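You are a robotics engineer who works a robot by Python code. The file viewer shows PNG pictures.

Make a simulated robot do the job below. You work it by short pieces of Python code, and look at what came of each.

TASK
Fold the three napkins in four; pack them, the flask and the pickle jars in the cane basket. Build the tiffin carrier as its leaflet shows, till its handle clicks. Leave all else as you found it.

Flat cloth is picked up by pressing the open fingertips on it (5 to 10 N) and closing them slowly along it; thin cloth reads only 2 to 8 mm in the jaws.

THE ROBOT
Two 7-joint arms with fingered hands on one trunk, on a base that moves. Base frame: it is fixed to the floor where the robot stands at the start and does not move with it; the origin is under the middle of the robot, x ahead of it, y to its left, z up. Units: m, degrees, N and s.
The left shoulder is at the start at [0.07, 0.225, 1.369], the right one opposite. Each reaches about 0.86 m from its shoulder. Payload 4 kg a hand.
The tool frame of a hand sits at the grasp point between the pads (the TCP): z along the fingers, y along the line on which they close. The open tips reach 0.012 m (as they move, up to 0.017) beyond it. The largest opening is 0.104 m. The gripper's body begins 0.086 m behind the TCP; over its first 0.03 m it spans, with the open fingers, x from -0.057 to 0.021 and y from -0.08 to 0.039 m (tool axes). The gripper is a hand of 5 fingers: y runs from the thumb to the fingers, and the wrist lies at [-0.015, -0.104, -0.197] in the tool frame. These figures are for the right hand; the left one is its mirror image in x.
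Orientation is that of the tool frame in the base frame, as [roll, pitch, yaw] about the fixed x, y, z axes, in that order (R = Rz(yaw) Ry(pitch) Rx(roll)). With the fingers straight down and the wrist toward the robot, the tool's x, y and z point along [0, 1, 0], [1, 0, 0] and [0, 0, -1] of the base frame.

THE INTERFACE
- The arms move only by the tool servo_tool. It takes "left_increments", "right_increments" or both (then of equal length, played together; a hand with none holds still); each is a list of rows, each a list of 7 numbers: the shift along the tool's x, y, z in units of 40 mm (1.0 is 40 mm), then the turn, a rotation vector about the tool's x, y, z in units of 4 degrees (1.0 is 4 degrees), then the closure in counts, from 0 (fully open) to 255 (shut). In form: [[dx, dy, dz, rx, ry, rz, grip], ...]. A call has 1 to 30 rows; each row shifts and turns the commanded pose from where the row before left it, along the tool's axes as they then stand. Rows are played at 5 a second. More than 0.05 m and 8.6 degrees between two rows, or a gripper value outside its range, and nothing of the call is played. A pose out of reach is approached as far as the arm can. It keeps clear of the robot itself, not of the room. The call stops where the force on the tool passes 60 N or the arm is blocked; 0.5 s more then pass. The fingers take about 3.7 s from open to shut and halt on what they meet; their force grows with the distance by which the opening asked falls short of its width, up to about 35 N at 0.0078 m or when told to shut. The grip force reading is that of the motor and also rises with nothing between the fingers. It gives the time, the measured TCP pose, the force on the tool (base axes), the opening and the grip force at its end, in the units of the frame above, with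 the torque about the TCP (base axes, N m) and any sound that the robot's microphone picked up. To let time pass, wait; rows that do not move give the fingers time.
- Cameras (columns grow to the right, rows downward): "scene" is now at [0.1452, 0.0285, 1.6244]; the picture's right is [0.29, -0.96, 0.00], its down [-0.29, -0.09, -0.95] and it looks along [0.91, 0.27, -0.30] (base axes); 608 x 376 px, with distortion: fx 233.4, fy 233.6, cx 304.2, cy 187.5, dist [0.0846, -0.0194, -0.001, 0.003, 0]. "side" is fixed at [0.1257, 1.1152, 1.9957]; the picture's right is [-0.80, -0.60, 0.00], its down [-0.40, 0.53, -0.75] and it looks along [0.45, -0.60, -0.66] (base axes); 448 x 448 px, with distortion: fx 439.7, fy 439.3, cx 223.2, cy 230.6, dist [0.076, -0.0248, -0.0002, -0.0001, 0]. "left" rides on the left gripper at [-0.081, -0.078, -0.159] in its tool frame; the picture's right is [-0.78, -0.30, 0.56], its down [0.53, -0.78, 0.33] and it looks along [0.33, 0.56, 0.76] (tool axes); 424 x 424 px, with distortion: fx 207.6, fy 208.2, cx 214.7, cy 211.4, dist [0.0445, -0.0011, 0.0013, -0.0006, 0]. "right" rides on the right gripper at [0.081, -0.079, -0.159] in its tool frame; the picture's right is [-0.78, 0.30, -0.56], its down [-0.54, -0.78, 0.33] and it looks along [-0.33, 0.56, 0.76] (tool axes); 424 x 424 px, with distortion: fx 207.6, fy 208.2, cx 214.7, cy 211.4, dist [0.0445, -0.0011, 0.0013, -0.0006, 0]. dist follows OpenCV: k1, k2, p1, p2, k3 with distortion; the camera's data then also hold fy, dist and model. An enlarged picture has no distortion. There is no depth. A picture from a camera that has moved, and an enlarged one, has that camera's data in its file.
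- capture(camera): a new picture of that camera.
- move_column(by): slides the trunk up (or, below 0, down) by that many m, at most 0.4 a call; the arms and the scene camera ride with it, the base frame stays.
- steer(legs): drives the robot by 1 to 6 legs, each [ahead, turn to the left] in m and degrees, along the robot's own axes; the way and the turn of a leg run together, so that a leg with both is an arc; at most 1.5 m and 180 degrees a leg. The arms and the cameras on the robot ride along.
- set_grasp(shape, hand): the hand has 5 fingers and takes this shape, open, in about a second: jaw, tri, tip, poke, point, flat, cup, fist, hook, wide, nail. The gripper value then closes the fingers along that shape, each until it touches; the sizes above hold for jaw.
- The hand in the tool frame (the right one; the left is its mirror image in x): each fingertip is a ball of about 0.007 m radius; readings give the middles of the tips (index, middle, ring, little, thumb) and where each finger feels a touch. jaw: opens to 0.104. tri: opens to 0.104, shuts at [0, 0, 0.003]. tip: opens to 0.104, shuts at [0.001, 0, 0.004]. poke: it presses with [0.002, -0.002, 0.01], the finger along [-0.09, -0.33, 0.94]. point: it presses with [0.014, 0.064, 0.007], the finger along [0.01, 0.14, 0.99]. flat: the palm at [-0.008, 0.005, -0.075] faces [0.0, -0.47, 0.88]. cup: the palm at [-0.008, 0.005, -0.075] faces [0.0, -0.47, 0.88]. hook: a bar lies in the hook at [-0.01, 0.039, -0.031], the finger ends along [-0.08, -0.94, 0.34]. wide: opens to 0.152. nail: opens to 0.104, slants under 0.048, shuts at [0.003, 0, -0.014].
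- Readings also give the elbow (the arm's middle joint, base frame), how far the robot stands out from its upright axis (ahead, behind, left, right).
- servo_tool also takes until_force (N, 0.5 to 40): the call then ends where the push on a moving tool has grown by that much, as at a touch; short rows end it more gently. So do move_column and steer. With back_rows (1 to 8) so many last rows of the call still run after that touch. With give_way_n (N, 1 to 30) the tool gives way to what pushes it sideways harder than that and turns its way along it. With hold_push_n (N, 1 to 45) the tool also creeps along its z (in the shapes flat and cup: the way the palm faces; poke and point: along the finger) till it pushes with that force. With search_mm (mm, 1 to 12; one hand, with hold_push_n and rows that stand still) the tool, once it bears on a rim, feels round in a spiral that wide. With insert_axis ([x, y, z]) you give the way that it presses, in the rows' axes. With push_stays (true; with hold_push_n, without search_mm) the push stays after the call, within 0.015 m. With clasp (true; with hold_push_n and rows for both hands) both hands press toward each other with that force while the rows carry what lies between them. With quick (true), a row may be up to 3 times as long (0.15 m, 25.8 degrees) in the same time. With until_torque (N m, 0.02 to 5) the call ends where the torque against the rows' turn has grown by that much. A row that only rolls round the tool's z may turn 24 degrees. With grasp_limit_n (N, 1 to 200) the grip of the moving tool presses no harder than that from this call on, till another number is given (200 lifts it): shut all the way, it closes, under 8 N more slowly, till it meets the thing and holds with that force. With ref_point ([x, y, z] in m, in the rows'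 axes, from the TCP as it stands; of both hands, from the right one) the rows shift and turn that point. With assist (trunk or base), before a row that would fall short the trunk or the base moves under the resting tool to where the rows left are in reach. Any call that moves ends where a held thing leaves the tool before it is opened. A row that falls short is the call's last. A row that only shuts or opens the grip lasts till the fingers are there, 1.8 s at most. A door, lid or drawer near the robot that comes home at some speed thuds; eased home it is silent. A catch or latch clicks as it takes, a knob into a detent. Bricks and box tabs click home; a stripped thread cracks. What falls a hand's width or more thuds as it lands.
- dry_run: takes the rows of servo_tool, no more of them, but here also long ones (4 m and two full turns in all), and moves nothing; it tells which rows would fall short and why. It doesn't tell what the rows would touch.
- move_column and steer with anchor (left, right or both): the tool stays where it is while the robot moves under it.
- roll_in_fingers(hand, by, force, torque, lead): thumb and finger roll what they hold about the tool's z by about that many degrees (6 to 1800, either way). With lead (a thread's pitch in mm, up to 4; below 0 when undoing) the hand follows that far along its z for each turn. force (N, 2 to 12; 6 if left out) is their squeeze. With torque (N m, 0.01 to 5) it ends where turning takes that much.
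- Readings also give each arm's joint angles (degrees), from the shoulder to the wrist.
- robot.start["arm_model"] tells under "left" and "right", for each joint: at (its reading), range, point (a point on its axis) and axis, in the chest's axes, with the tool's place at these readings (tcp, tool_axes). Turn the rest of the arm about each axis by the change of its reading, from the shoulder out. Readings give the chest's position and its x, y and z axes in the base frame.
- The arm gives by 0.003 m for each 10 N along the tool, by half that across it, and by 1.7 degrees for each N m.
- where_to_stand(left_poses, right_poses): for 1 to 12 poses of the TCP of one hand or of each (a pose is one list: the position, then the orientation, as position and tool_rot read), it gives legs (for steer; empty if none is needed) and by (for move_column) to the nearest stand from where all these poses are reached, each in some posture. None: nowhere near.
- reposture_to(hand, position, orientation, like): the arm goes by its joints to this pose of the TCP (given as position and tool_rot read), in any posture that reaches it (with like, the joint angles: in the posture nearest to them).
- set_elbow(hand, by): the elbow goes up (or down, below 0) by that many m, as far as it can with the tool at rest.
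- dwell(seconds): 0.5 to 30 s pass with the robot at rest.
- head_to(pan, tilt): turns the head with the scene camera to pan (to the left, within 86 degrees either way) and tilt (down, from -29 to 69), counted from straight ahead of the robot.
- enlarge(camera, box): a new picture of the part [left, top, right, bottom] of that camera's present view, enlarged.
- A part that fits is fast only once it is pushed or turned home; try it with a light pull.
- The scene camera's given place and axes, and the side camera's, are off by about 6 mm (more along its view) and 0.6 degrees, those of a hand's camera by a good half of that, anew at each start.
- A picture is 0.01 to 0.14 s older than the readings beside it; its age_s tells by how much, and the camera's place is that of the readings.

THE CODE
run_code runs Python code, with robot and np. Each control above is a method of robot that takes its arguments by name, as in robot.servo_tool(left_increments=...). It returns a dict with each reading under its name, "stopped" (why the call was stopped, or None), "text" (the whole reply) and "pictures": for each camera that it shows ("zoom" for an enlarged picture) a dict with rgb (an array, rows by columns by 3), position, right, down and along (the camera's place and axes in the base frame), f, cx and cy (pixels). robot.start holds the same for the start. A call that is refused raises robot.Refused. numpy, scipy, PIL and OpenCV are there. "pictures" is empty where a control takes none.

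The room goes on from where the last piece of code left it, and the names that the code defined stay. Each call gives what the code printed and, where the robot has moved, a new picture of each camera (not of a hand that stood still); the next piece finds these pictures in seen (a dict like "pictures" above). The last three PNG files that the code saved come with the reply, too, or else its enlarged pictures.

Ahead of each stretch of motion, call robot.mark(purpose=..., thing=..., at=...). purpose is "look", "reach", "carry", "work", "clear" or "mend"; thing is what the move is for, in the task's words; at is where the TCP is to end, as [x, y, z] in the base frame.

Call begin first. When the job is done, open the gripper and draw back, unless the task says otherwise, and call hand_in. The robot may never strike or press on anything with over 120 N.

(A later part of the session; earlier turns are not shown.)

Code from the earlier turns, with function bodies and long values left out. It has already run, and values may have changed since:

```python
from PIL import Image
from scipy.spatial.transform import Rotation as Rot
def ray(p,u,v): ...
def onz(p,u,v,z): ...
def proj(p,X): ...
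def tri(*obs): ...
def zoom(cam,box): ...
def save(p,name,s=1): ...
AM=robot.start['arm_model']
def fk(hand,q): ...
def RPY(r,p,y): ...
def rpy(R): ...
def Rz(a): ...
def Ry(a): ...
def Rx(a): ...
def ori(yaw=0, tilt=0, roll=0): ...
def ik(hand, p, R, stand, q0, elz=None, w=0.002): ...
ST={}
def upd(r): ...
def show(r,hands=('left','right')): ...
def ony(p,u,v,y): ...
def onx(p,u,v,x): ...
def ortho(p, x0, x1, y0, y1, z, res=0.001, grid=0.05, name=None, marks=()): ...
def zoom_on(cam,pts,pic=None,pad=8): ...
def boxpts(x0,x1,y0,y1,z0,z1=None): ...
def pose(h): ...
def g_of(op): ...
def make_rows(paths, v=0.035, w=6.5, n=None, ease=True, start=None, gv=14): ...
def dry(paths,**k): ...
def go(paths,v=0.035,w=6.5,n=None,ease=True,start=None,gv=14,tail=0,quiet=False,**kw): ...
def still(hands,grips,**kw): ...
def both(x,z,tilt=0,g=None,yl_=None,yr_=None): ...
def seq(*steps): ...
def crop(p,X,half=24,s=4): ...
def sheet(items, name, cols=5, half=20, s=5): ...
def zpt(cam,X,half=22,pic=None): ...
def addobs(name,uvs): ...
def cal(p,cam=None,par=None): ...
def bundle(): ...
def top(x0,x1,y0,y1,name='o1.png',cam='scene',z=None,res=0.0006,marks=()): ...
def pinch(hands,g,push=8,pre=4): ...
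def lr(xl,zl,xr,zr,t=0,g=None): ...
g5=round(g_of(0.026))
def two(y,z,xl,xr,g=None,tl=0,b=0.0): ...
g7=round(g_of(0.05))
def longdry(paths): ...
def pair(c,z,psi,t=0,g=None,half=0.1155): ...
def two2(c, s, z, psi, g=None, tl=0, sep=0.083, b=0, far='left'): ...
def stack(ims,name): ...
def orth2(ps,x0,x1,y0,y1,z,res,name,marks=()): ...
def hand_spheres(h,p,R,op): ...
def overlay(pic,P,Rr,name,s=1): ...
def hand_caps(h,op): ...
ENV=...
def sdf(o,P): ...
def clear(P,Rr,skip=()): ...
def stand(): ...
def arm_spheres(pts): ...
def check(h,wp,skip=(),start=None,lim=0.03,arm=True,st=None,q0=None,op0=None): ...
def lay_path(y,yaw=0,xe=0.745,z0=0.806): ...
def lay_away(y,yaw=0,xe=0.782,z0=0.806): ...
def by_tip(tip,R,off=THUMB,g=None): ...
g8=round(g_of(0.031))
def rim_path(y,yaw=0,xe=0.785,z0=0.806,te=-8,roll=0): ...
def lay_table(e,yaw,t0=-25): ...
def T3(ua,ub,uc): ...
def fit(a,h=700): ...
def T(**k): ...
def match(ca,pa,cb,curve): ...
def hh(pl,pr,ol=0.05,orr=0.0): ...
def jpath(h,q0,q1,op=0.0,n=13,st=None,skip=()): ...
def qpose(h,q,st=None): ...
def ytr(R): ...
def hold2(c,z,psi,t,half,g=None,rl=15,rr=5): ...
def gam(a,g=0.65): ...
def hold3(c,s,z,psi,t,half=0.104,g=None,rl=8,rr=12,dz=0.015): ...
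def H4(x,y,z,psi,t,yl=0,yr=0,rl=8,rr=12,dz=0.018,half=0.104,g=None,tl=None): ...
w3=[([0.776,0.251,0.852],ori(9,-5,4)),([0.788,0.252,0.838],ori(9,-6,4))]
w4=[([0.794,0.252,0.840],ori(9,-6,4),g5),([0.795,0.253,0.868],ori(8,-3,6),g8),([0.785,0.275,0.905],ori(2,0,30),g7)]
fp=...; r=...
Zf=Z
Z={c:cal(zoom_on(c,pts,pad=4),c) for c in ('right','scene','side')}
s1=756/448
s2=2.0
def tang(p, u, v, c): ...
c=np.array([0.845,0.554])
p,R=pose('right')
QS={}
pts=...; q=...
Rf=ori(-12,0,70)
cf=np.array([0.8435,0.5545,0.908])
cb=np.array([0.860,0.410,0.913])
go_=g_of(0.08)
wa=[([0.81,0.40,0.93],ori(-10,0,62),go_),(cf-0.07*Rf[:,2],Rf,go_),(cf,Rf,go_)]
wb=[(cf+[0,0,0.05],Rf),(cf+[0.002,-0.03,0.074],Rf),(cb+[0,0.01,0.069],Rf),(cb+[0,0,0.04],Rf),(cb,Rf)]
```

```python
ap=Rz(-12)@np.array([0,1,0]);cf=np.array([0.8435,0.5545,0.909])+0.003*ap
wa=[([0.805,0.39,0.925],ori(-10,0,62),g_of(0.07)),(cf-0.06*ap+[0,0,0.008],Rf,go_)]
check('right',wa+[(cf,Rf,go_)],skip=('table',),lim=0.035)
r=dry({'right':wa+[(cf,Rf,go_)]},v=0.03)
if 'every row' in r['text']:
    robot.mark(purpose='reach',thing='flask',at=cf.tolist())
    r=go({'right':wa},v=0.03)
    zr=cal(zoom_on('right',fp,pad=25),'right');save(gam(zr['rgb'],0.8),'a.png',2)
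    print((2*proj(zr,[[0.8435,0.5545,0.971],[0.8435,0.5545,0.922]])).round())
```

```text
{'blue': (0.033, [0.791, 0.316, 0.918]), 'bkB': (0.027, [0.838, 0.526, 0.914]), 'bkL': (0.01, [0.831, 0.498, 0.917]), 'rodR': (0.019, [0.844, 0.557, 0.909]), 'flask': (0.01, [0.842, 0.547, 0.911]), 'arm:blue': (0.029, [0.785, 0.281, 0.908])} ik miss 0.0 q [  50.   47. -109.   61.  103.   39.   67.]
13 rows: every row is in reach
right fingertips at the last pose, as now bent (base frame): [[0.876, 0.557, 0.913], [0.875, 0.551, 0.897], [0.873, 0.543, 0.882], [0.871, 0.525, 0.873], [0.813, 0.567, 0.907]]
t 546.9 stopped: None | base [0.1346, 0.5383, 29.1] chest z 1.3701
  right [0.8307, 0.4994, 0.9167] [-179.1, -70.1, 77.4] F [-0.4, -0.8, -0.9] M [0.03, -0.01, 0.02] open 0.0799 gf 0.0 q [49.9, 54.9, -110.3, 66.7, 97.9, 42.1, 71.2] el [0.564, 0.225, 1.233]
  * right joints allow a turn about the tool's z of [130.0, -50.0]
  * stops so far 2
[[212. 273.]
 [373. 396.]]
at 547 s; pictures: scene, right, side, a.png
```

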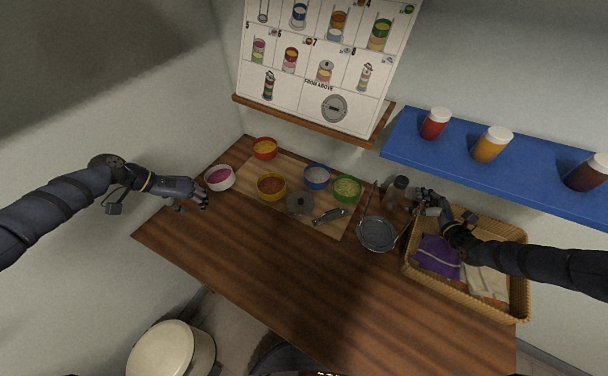

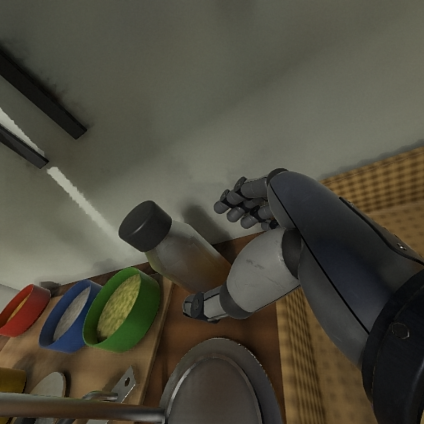

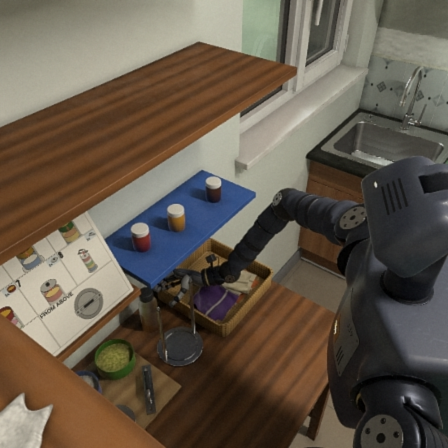

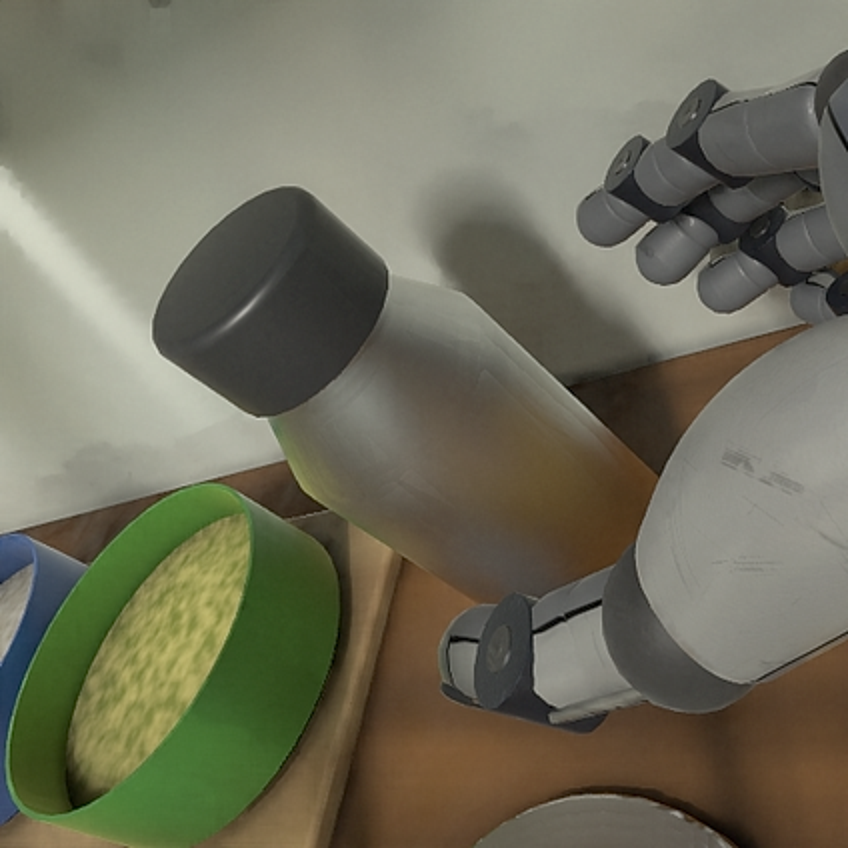

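```python
cf=np.array([0.8452,0.5545,0.909])+0.003*ap
go({'right':[(cf,Rf,go_)]},v=0.022,quiet=True)
r=still('right',[255,255],grasp_limit_n=25);print(r['right_fingertips'],r.get('right_touch'))
zr=cal(zoom('right',[110,140,330,360]),'right');save(gam(zr['rgb'],0.8),'a.png',2)
```

```text
t 550.9 stopped: None | base [0.1346, 0.5383, 29.1] chest z 1.3702
  right [0.8466, 0.557, 0.9089] [179.7, -69.7, 78.1] F [-0.8, 0.1, 0.3] M [-0.1, 0.12, -0.04] open 0.0461 gf 25.1 q [50.9, 47.1, -108.7, 61.3, 103.3, 39.0, 66.5] el [0.574, 0.265, 1.215]
  * left_mean force [0.4, -0.59, 0.17]
  * right_mean force [0.45, -0.51, -0.59]
  * right_touch [[0.0045, 0.0282, 0.0032], [-0.011, 0.0275, 0.0038], [-0.0277, 0.028, 0.0018], None, [0.0014, -0.0284, 0.0008]]
  * right joints allow a turn about the tool's z of [120.0, -40.0]
  * stops so far 2
[[0.0059, 0.0327, 0.0039], [-0.0115, 0.0326, 0.0046], [-0.0268, 0.033, 0.0], [-0.0431, 0.0279, -0.013], [0.0013, -0.0337, 0.0033]] [[0.0045, 0.0282, 0.0032], [-0.011, 0.0275, 0.0038], [-0.0277, 0.028, 0.0018], None, [0.0014, -0.0284, 0.0008]]
at 551 s; pictures: scene, right, side, a.png
```

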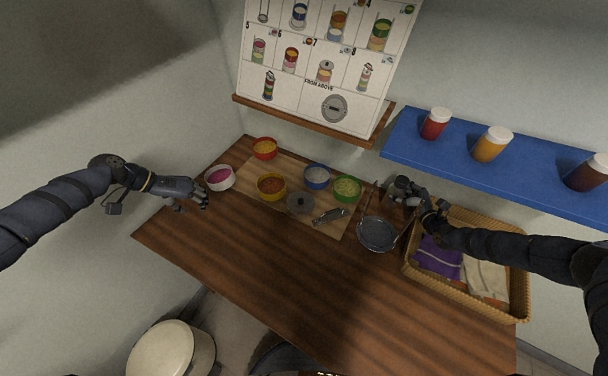

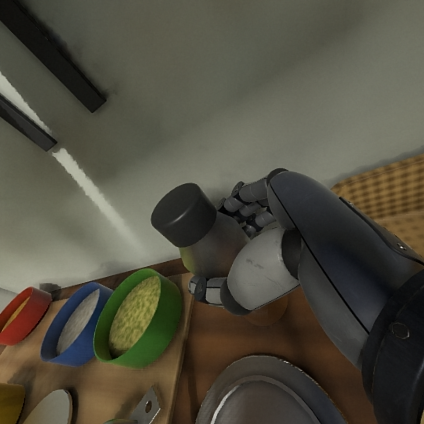

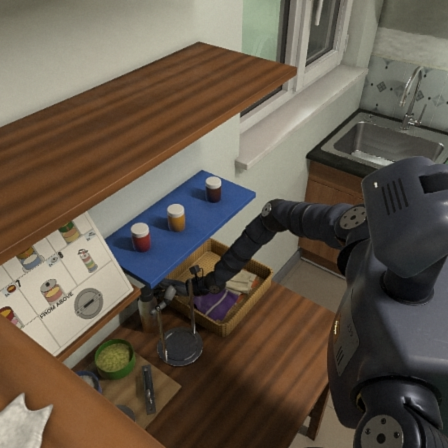

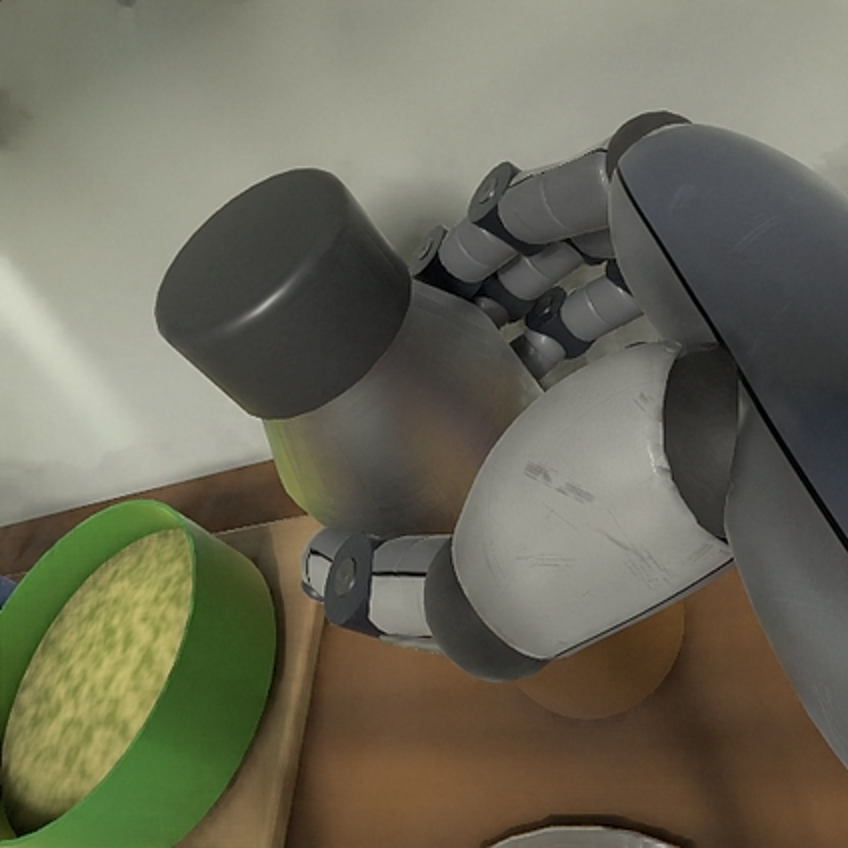

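```python
pr,_=pose('right');Rf2=ori(-12,0,76)
cb=np.array([0.858,0.411,0.914])
wb=[(pr+[0,0,0.04],ori(-12,0,72)),(pr+[0,-0.012,0.078],Rf2)]
wc=[(np.array([0.852,0.47,0.988]),Rf2),(cb+[0,0.002,0.07],ori(-12,0,74)),(cb+[0,0,0.04],Rf),(cb+[0,0,0.01],Rf)]
check('right',wb+wc,skip=('table','flask'),lim=0.035,op0=0.055)
r=dry({'right':wb+wc},v=0.025)
if 'every row' in r['text']:
    robot.mark(purpose='carry',thing='flask',at=cb.tolist())
    r=go({'right':wb},v=0.02,tail=2)
    fp2=fp+[0,0,0.05]
    Z={c:cal(zoom_on(c,fp2,pad=10),c) for c in ('right','scene')}
    save(gam(zoom('right',[110,140,330,360])['rgb'],0.8),'a.png',2);save(gam(Z['scene']['rgb'],0.8),'b.png',2)
```

```text
{'blue': (0.017, [0.856, 0.428, 0.987]), 'bkB': (0.025, [0.858, 0.411, 0.924]), 'bkL': (0.026, [0.847, 0.557, 0.918]), 'rodR': (0.021, [0.847, 0.557, 0.918]), 'arm:blue': (0.024, [0.858, 0.413, 0.983])} ik miss 0.0 q [  50.   58. -115.   56.   85.   46.   91.]
13 rows: every row is in reach
right fingertips at the last pose, as now bent (base frame): [[0.891, 0.41, 0.928], [0.89, 0.404, 0.912], [0.889, 0.395, 0.898], [0.88, 0.38, 0.887], [0.826, 0.421, 0.923]]
t 553.2 stopped: None | base [0.1346, 0.5383, 29.1] chest z 1.37
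  right [0.8465, 0.5448, 0.9862] [179.2, -76.0, 78.8] F [1.6, -1.2, -5.4] M [0.2, 0.13, 0.15] open 0.0455 gf 24.8 q [55.5, 57.2, -107.1, 75.5, 103.2, 39.9, 65.6] el [0.572, 0.221, 1.255]
  * left_mean force [0.49, -0.37, 0.17]
  * right_mean force [0.62, -1.27, -4.89]
  * right_touch [[0.006, 0.0284, 0.0029], [-0.0105, 0.029, 0.0041], [-0.0265, 0.029, 0.0021], None, [-0.0011, -0.0283, 0.0018]]
  * right joints allow a turn about the tool's z of [140.0, -60.0]
  * stops so far 2
at 553 s; pictures: scene, right, side, a.png, b.png
```

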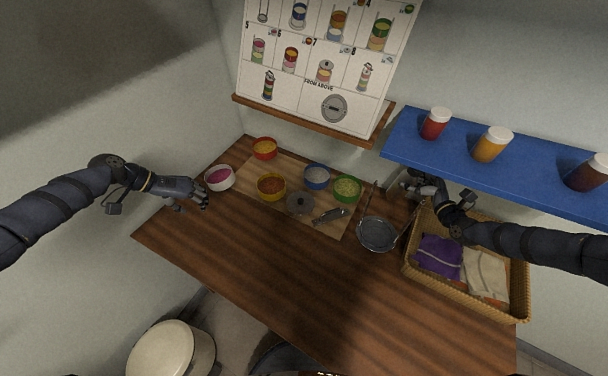

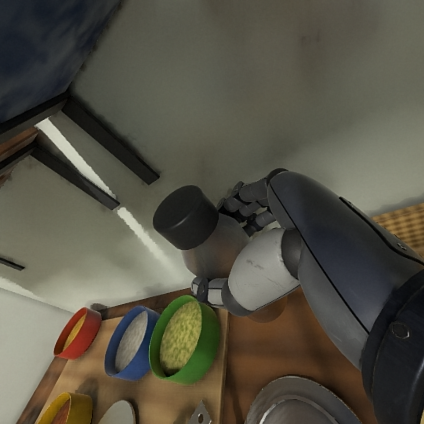

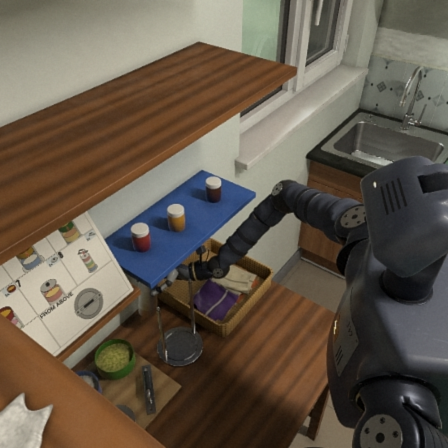

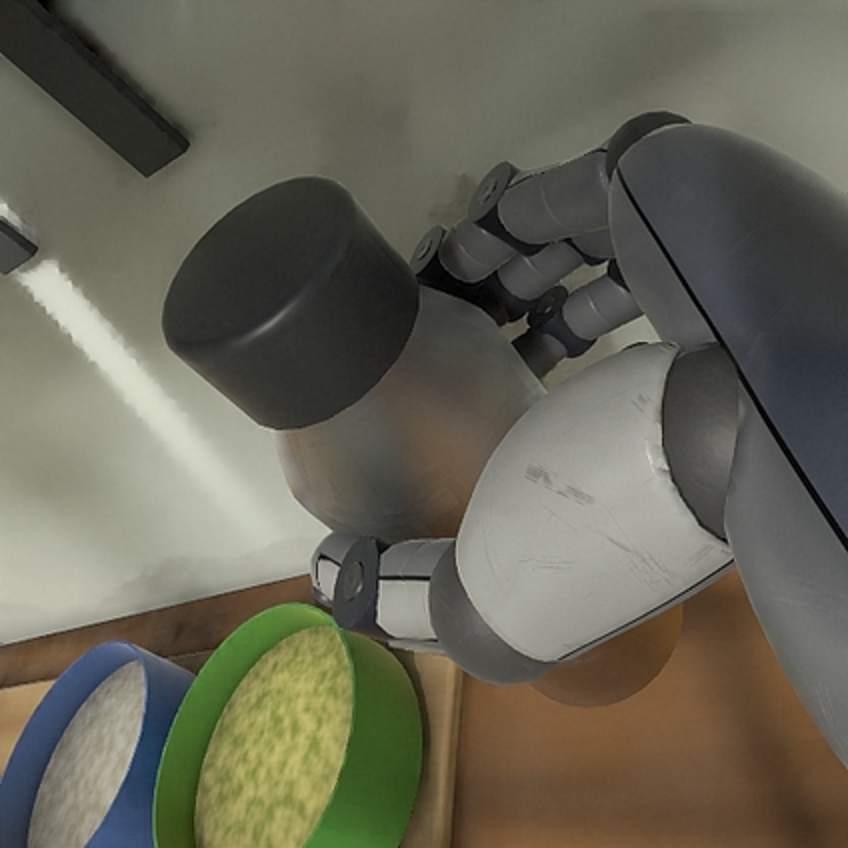

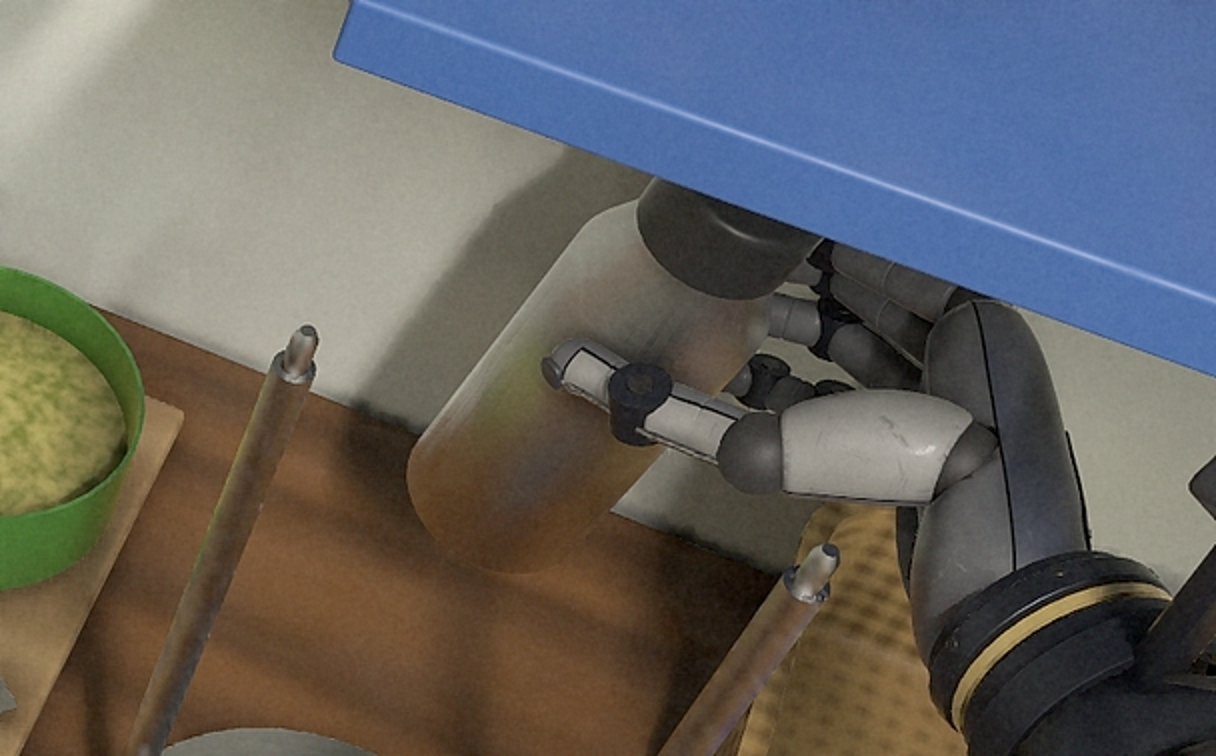

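```python
cb=np.array([0.858,0.409,0.914])
wc=[(np.array([0.852,0.47,0.989]),Rf2),(cb+[0,0.001,0.073],ori(-12,0,75)),(cb+[0,0,0.045],ori(-12,0,71.5)),(cb+[0,0,0.013],ori(-12,0,71))]
r=go({'right':wc},v=0.022,tail=2)
if not r['stopped']:
    r=go({'right':[(cb+[0,0,-0.004],ori(-12,0,71))]},v=0.003,ease=False,until_force=6,quiet=True)
    r=robot.dwell(seconds=0.6);show(r,('right',))
    save(gam(zoom('right',[110,140,330,360])['rgb'],0.8),'a.png',2)
    save(gam(zoom_on('side',np.array(boxpts(0.80,0.91,0.35,0.46,0.8)+boxpts(0.80,0.91,0.35,0.46,0.98)) if isinstance(boxpts(0,1,0,1,0),list) else np.r_[boxpts(0.80,0.91,0.35,0.46,0.8),boxpts(0.80,0.91,0.35,0.46,0.98)])['rgb'],0.8),'b.png',2)
    save(gam(zoom('scene',[400,165,480,250])['rgb'],0.8),'c.png',2)
```

```text
t 555.9 stopped: None | base [0.1346, 0.5383, 29.1] chest z 1.3707
  right [0.8575, 0.4094, 0.9274] [180.0, -71.4, 78.3] F [-0.9, -0.8, -4.9] M [-0.04, 0.12, -0.1] open 0.0455 gf 25.2 q [48.7, 58.5, -112.8, 55.6, 83.0, 47.3, 92.3] el [0.556, 0.206, 1.241]
  * left_mean force [0.25, -0.34, -0.35]
  * right_mean force [-0.83, -0.64, -4.77]
  * right_touch [[0.0059, 0.0282, 0.0027], [-0.011, 0.0293, 0.0041], [-0.0267, 0.0277, 0.0008], None, [0.0, -0.0275, 0.0013]]
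  * right joints allow a turn about the tool's z of [40.0, -30.0]
  * stops so far 2
t 557.9 stopped: stopped in row 6 (right hand): the force on the tool changed by as much as was asked; the commanded pose now lies on the row's line, as far along as the tool got | base [0.1346, 0.5383, 29.1] chest z 1.3707
  right [0.8583, 0.4094, 0.9134] [-180.0, -70.5, 77.8] F [-1.1, -1.1, -2.3] M [-0.03, 0.0, -0.1] open 0.0456 gf 25.4 q [46.9, 56.3, -112.2, 52.2, 83.4, 47.3, 92.6] el [0.556, 0.214, 1.23]
  * right_touch [[0.0058, 0.0286, 0.0019], [-0.011, 0.028, 0.0042], [-0.0269, 0.0285, 0.0], None, [-0.0002, -0.0277, 0.0015]]
  * right joints allow a turn about the tool's z of [40.0, -20.0]
  * stops so far 2
  * stopped in row 6 (right hand) the force on the tool changed by as much as was asked; the commanded pose now lies on the row's line, as far along as the tool got
t 558.5 stopped: None | base [0.1346, 0.5383, 29.1] chest z 1.3707
  right [0.8579, 0.4091, 0.9133] [179.7, -70.5, 78.1] F [-0.2, -1.2, -1.2] M [-0.02, -0.02, 0.01] open 0.0456 gf 24.7 q [46.8, 56.4, -112.2, 52.2, 83.4, 47.4, 92.6] el [0.556, 0.214, 1.23]
  * left_mean force [0.22, 0.08, 0.01]
  * right_mean force [-0.63, -1.1, -1.51]
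  * right_touch [[0.0065, 0.0285, 0.0028], [-0.0108, 0.0298, 0.005], [-0.0275, 0.0276, 0.0013], None, [0.0005, -0.0279, 0.0009]]
  * stops so far 2
at 558 s; pictures: scene, right, side, a.png, b.png, c.png
```

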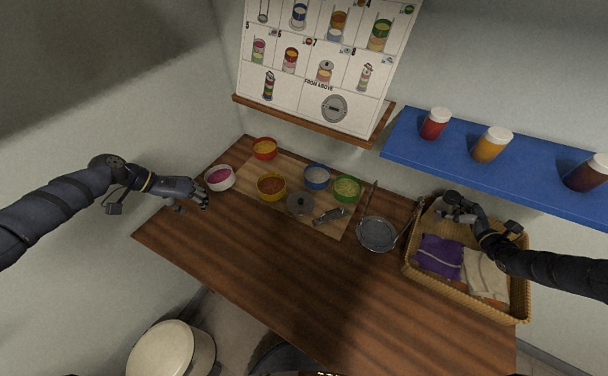

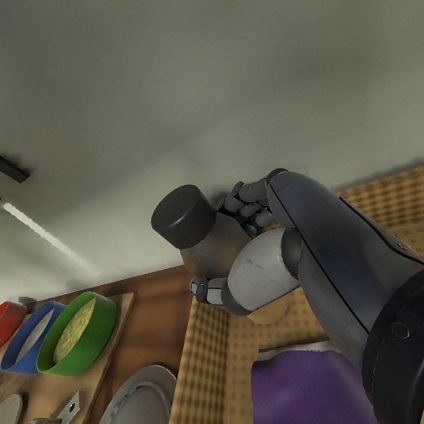

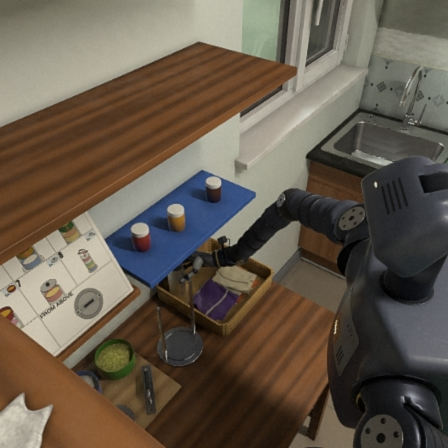

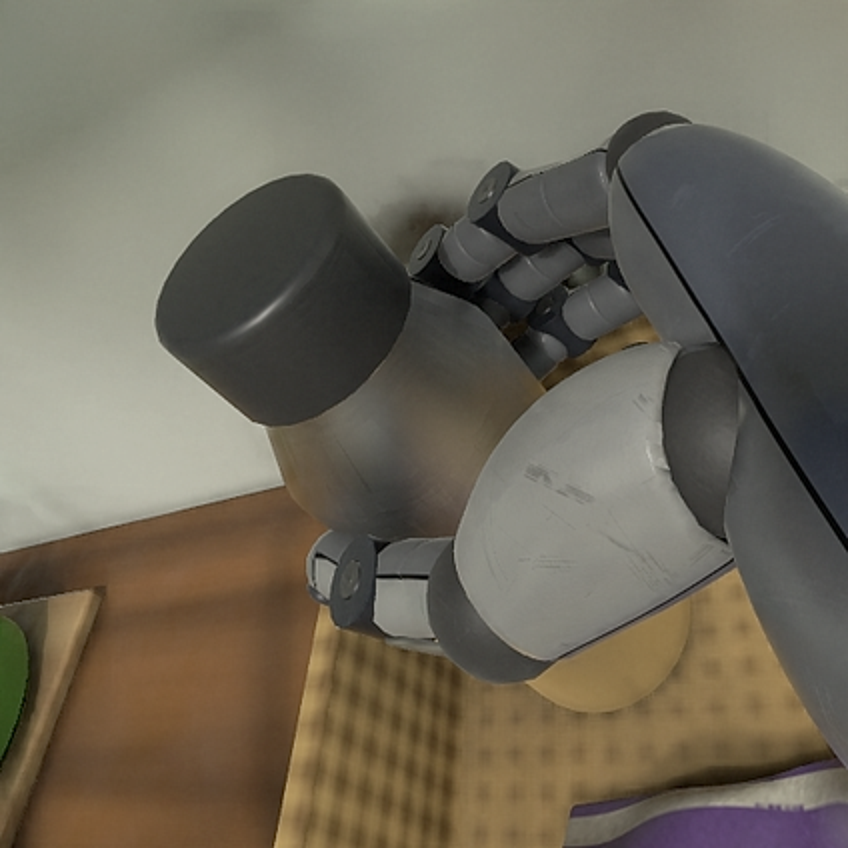

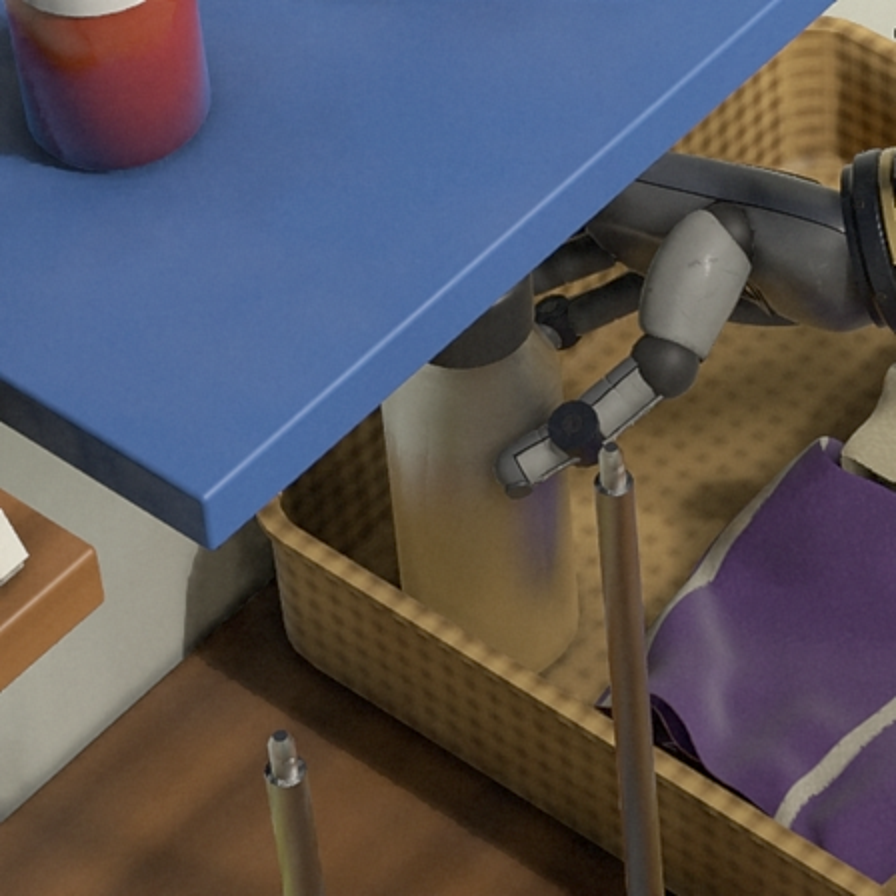

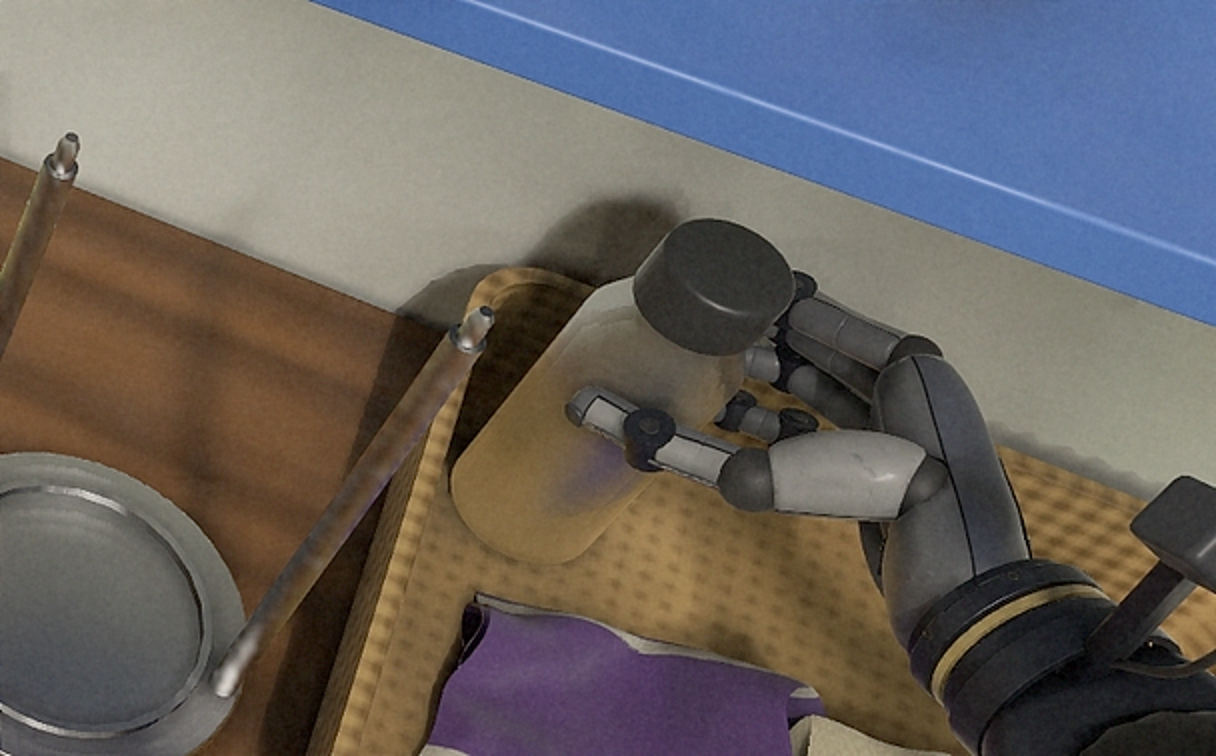

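```python
J={'red':[0.822,0.5526],'yel':[0.8016,0.4355],'brn':[0.7987,0.2682]}
ZJ={};ims=[]
for k,c in J.items():
    P_=np.r_[boxpts(c[0]-0.03,c[0]+0.03,c[1]-0.03,c[1]+0.03,1.165),boxpts(c[0]-0.03,c[0]+0.03,c[1]-0.03,c[1]+0.03,1.245)]
    row=[]
    for cam in('scene','side'):
        z=cal(zoom_on(cam,P_,pad=2),cam);ZJ[k,cam]=z
        im=Image.fromarray(gam(z['rgb'],0.8).astype(np.uint8)).resize((z['rgb'].shape[1]*3//2,z['rgb'].shape[0]*3//2),Image.BICUBIC)
        from PIL import ImageDraw
        d=ImageDraw.Draw(im);t=np.linspace(0,2*np.pi,25)
        for zz,rad in((1.238,0.021),(1.17,0.021)):
            uv=1.5*(proj(z,np.c_[c[0]+rad*np.cos(t),c[1]+rad*np.sin(t),np.full(25,zz)])+0.5)
            for u,v in uv: d.ellipse([u-1.5,v-1.5,u+1.5,v+1.5],fill=(0,255,0))
        row.append(fit(np.array(im),567))
    ims.append(np.hstack(row))
for i,a in enumerate(ims): save(a,'abc'[i]+'.png')
```

```text
at 558 s; pictures: a.png, b.png, c.png
```

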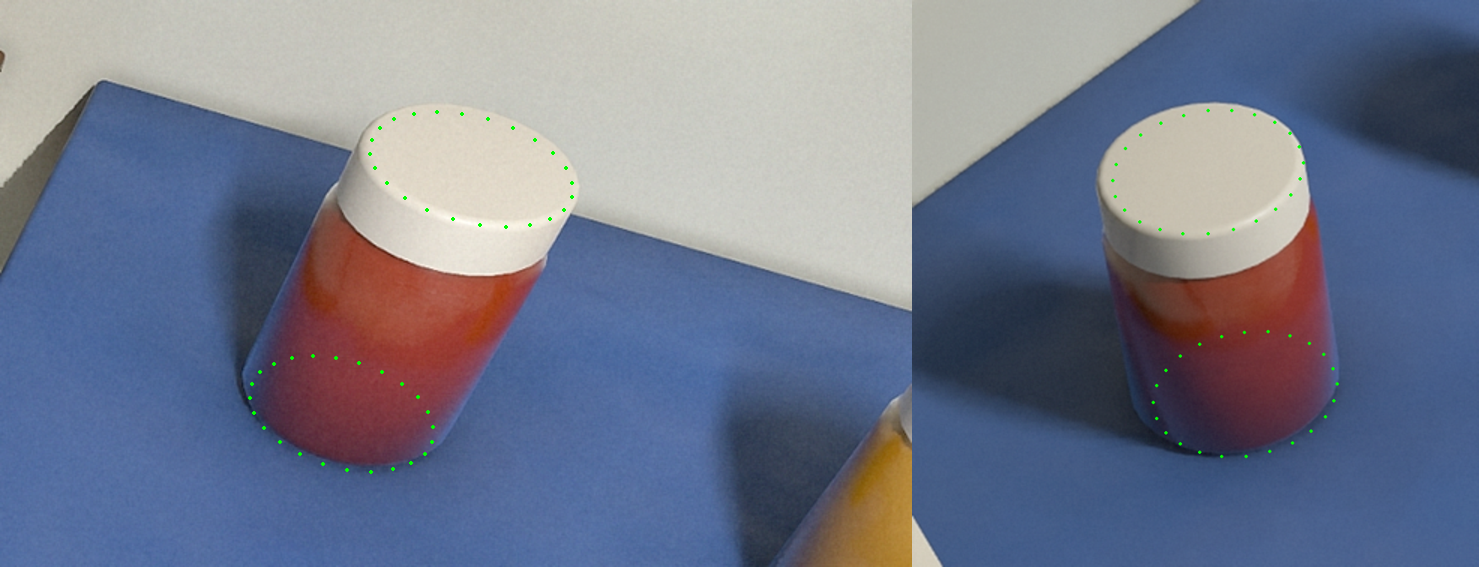

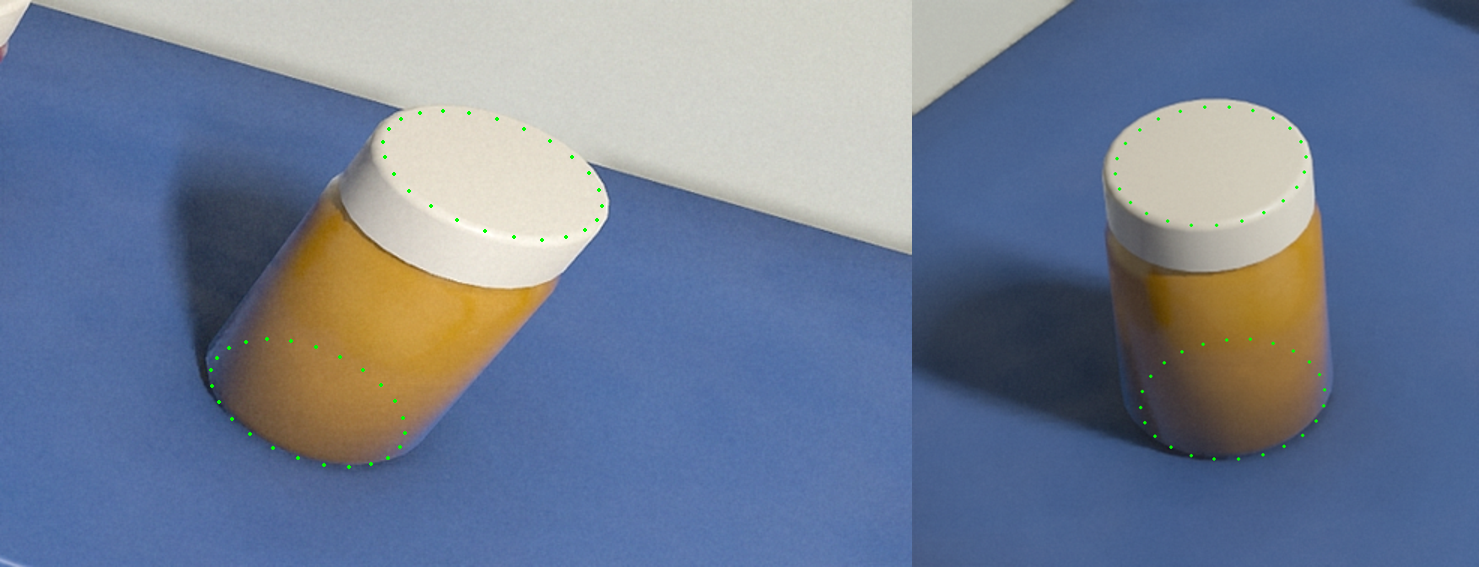

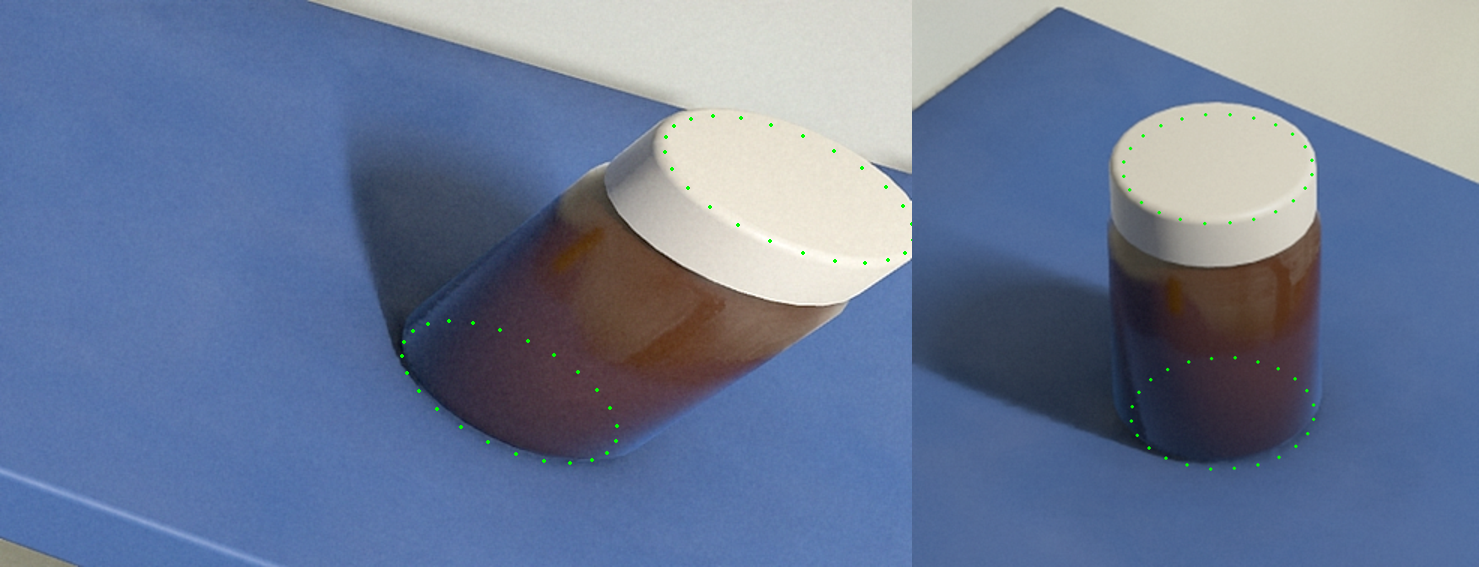

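```python
J={'red':np.array([0.823,0.553]),'yel':np.array([0.8025,0.436]),'brn':np.array([0.80,0.2685])}
ENV['flask']=('c',[0.857,0.407],0.0287,0.8,0.977)
for k in J: ENV['j'+k]=('c',list(J[k]),0.024,1.17,1.238)
ENV['blue']=('b',[0.713,0.158,1.15],[0.95,0.637,1.173])
gj=g_of(0.068);gr=g_of(0.060);HG=0.046
def jar_paths(k,yb,rho,ps,pb,xb=0.858):
    c=J[k];zs=1.173+HG;zb=0.805+HG;Rs=ori(ps,0,rho);Rb=ori(pb,0,rho);a=Rz(ps)@np.array([0,1,0])
    g=np.array([*c,zs])+0.001*a;b=np.array([xb,yb,zb])
    reach=[(np.array([0.63,(c[1]+yb)/2,1.08]),ori((ps+pb)/2,0,rho),gj),(np.array([0.645,c[1]-0.03,1.23]),Rs,gj),(g-0.07*a+[-0.015,0,0.04],Rs,gj),(g-0.03*a+[0,0,0.02],Rs,gj),(g,Rs,gj)]
    carry=[(g+[-0.01,0,0.018],Rs),(np.array([0.70,c[1]-0.01,zs+0.02]),Rs),(np.array([0.64,c[1]*0.8+yb*0.2,zs-0.02]),Rs),(np.array([0.635,c[1]*0.3+yb*0.7,1.03]),ori((ps+pb)/2,0,rho)),(np.array([0.69,yb,0.935]),Rb),(np.array([0.79,yb-0.003,0.915]),Rb),(b+[-0.004,-0.002,0.05],Rb),(b+[0,0,0.025],Rb),(b+[0,0,0.008],Rb)]
    leave=[(b+[-0.003,-0.008,0.035],Rb,gr),(b+[-0.05,-0.015,0.06],Rb,gr),(np.array([0.68,yb,0.95]),Rb,gj)]
    return reach,carry,b,Rb,leave
def sim(h,segs,st,q0,p0,skip=(),g0=None):
    # segs: list of (waypoints, opening or None, skip)
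    p,R=p0;q=np.array(q0,float);best={};worst=0;qs=[]
    for wp,op,sk in segs:
        rows,_=make_rows({h:wp},start={h:(p,R)},v=0.04,gv=1000)
        for rw in rows[h]:
            p=p+R@np.array(rw[:3])*0.04;R=R@Rot.from_rotvec(np.radians(np.array(rw[3:6])*4)).as_matrix()
            c=clear(*hand_spheres(h,p,R,op),tuple(skip)+tuple(sk));q,e,er,pts=ik(h,p,R,st,q);worst=max(worst,e)
            c.update({'arm:'+k:v for k,v in clear(*arm_spheres(pts)).items()})
            for k,v in c.items():
                if v<best.get(k,(9,))[0]: best[k]=(round(v,3),p.round(2).tolist())
        qs.append(q.round(0).tolist())
    return best,worst,qs,(p,R),q
pr,Rr_=pose('right');out0=[(pr-0.05*ap+[0,0,0.01],Rr_),(np.array([0.78,0.33,0.94]),ori(-20,0,60)),(np.array([0.67,0.36,0.97]),ori(-30,0,50))]
import time
for dz,rho,ps,pb in ((0,45,-50,-30),(-0.12,45,-50,-30),(0,35,-40,-30)):
    st=list(stand());st[3]+=dz;t0=time.time()
    reach,carry,b,Rb,leave=jar_paths('red',0.343,rho,ps,pb)
    best,w,qs,_,_=sim('right',[(out0,0.075,('flask',)),(reach,0.068,('jred',)),(carry+[(b,Rb)],0.048,('jred',)),(leave,0.06,())],st,ST['right_joint angles'],pose('right'),skip=('table',))
    print(dz,rho,ps,pb,{k:v for k,v in best.items() if v[0]<0.03},round(w,4),qs,round(time.time()-t0,1))
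```

```text
0 45 -50 -30 {'blue': (0.017, [0.82, 0.55, 1.22]), 'bkB': (0.008, [0.86, 0.34, 0.87]), 'bkfloor': (0.016, [0.86, 0.34, 0.85]), 'jyel': (-0.006, [0.8, 0.53, 1.24]), 'nap': (0.008, [0.86, 0.34, 0.85]), 'flask': (0.016, [0.86, 0.34, 0.85])} 0.0401 [[46.0, 87.0, -114.0, 119.0, 136.0, 56.0, 19.0], [32.0, -6.0, 9.0, 116.0, 148.0, 91.0, -112.0], [4.0, 52.0, -30.0, 65.0, 156.0, 10.0, -31.0], [-52.0, 68.0, 0.0, 115.0, 146.0, 37.0, -13.0]] 1.1
-0.12 45 -50 -30 {'blue': (0.017, [0.82, 0.55, 1.22]), 'bkB': (0.008, [0.86, 0.34, 0.87]), 'bkfloor': (0.016, [0.86, 0.34, 0.85]), 'jyel': (-0.006, [0.8, 0.53, 1.24]), 'nap': (0.008, [0.86, 0.34, 0.85]), 'arm:blue': (0.027, [0.86, 0.34, 0.86]), 'flask': (0.016, [0.86, 0.34, 0.85])} 0.0604 [[46.0, 107.0, -98.0, 136.0, 151.0, 45.0, 4.0], [-17.0, 146.0, -11.0, 113.0, 163.0, 14.0, 60.0], [-65.0, 118.0, -0.0, 94.0, 150.0, 32.0, 39.0], [-36.0, 123.0, -38.0, 133.0, 144.0, 62.0, 38.0]] 1.2
0 35 -40 -30 {'blue': (0.022, [0.82, 0.55, 1.22]), 'bkB': (0.007, [0.86, 0.34, 0.87]), 'bkfloor': (0.021, [0.86, 0.34, 0.85]), 'jyel': (-0.008, [0.8, 0.53, 1.24]), 'nap': (0.007, [0.86, 0.34, 0.85]), 'arm:blue': (0.013, [0.86, 0.34, 0.89]), 'flask': (0.016, [0.86, 0.34, 0.86])} 0.0338 [[46.0, 87.0, -114.0, 119.0, 136.0, 56.0, 19.0], [41.0, -16.0, 21.0, 113.0, 145.0, 92.0, -137.0], [64.0, 59.0, -130.0, 69.0, 155.0, 28.0, 20.0], [76.0, 87.0, -138.0, 119.0, 157.0, 51.0, -4.0]] 1.4
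at 558 s; pictures: none, as the robot has not moved
```

```python
def family(h,p,R,st,elzs=(1.0,1.1,1.2,1.3),seed=(40,45,-80,100,0,-60,100)):
    out=[];lo,hi=np.array(AM[h]['range']).T
    for z in elzs:
        q=np.array(seed,float)
        for k in range(2): q,e,er,pts=ik(h,p,R,st,q,elz=z+(st[3]-1.37))
        c=clear(*arm_spheres(pts));out.append((q.round(0).astype(int).tolist(),round(e,3),pts[3].round(2).tolist(),round(min(c.values()),3)))
    return out
st=stand()
for rho in (30,45):
    for ps in (-30,0,20):
        print('rho',rho,'psi',ps)
        for nm,p in (('shelf brn',[0.80,0.27,1.22]),('front',[0.635,0.3,1.08]),('basket',[0.858,0.29,0.90])):
            print('   ',nm,*family('right',p,ori(ps,0,rho),st,elzs=(1.0,1.2)))
```

```text
rho 30 psi -30
    shelf brn ([169, 124, -136, 114, 48, -85, 63], np.float64(0.0), [0.43, 0.12, 1.2], 0.13) ([141, 113, -123, 114, 56, -70, 75], np.float64(0.0), [0.4, 0.07, 1.28], 0.13)
    front ([126, 146, -134, 141, 31, -60, 77], np.float64(0.0), [0.22, 0.1, 1.2], 0.193) ([121, 142, -134, 141, 29, -56, 84], np.float64(0.0), [0.23, 0.09, 1.23], 0.193)
    basket ([0, 29, 24, 77, 27, -43, 42], np.float64(0.0), [0.4, 0.24, 1.09], 0.045) ([11, 69, -44, 77, 15, -23, 120], np.float64(0.0), [0.49, 0.13, 1.24], 0.027)
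rho 30 psi 0
    shelf brn ([169, 120, -134, 99, 75, -79, 27], np.float64(0.0), [0.44, 0.11, 1.22], 0.13) ([148, 112, -125, 99, 85, -67, 29], np.float64(0.0), [0.42, 0.08, 1.27], 0.13)
    front ([131, 146, -126, 127, 71, -58, 26], np.float64(0.0), [0.24, 0.11, 1.19], 0.153) ([111, 135, -124, 127, 74, -38, 34], np.float64(0.0), [0.25, 0.06, 1.28], 0.154)
    basket ([12, 31, 34, 58, 57, -58, -16], np.float64(0.0), [0.46, 0.26, 1.1], 0.036) ([4, 54, -8, 58, 96, -33, -8], np.float64(0.0), [0.47, 0.16, 1.18], 0.024)
rho 30 psi 20
    shelf brn ([169, 111, -140, 85, 96, -79, 3], np.float64(0.0), [0.45, 0.1, 1.27], 0.13) ([140, 103, -126, 85, 109, -67, 1], np.float64(0.0), [0.44, 0.08, 1.32], 0.13)
    front ([92, 122, -116, 117, -64, 32, 171], np.float64(0.0), [0.31, 0.05, 1.36], 0.113) ([91, 122, -115, 117, -64, 32, 171], np.float64(0.0), [0.31, 0.05, 1.36], 0.113)
    basket ([26, 55, -32, 34, -54, 51, 134], np.float64(0.0), [0.52, 0.2, 1.2], -0.003) ([42, 61, -80, 34, -12, 45, 123], np.float64(0.0), [0.55, 0.19, 1.24], -0.021)
rho 45 psi -30
    shelf brn ([169, 135, -130, 115, 52, -76, 60], np.float64(0.0), [0.4, 0.15, 1.15], 0.143) ([139, 121, -122, 115, 60, -56, 75], np.float64(0.0), [0.37, 0.08, 1.25], 0.151)
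    front ([113, 146, -135, 136, 29, -32, 89], np.float64(0.0), [0.19, 0.09, 1.25], 0.204) ([113, 146, -135, 136, 29, -32, 90], np.float64(0.0), [0.19, 0.09, 1.25], 0.204)
    basket ([-9, 43, 7, 72, 51, -17, 53], np.float64(0.0), [0.4, 0.17, 1.13], 0.079) ([-6, 59, -18, 72, 5, -8, 123], np.float64(0.0), [0.44, 0.13, 1.19], 0.07)
rho 45 psi 0
    shelf brn ([169, 124, -131, 93, 85, -76, 24], np.float64(0.0), [0.42, 0.12, 1.2], 0.124) ([153, 118, -128, 93, 95, -65, 24], np.float64(0.0), [0.41, 0.09, 1.24], 0.134)
    front ([92, 127, -123, 119, -49, 17, 171], np.float64(0.0), [0.28, 0.05, 1.35], 0.144) ([85, 125, -121, 119, -32, 13, 156], np.float64(0.0), [0.29, 0.05, 1.38], 0.144)
    basket ([12, 55, -20, 42, -43, 40, 145], np.float64(0.0), [0.49, 0.17, 1.18], 0.044) ([28, 64, -68, 42, 7, 36, 124], np.float64(0.0), [0.52, 0.17, 1.23], 0.025)
rho 45 psi 20
    shelf brn ([169, 111, -143, 75, 111, -78, 0], np.float64(0.0), [0.45, 0.1, 1.26], 0.128) ([144, 102, -133, 75, 126, -68, -6], np.float64(0.0), [0.44, 0.08, 1.32], 0.142)
    front ([127, 134, -129, 107, -67, 58, 171], np.float64(0.0), [0.28, 0.08, 1.23], 0.092) ([113, 127, -128, 107, -54, 47, 164], np.float64(0.0), [0.29, 0.06, 1.29], 0.092)
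    basket ([42, 49, -81, 7, -1, 66, 122], np.float64(0.011), [0.56, 0.25, 1.2], 0.004) ([42, 49, -81, 7, -1, 66, 122], np.float64(0.011), [0.56, 0.25, 1.2], 0.004)
at 558 s; pictures: none, as the robot has not moved
```

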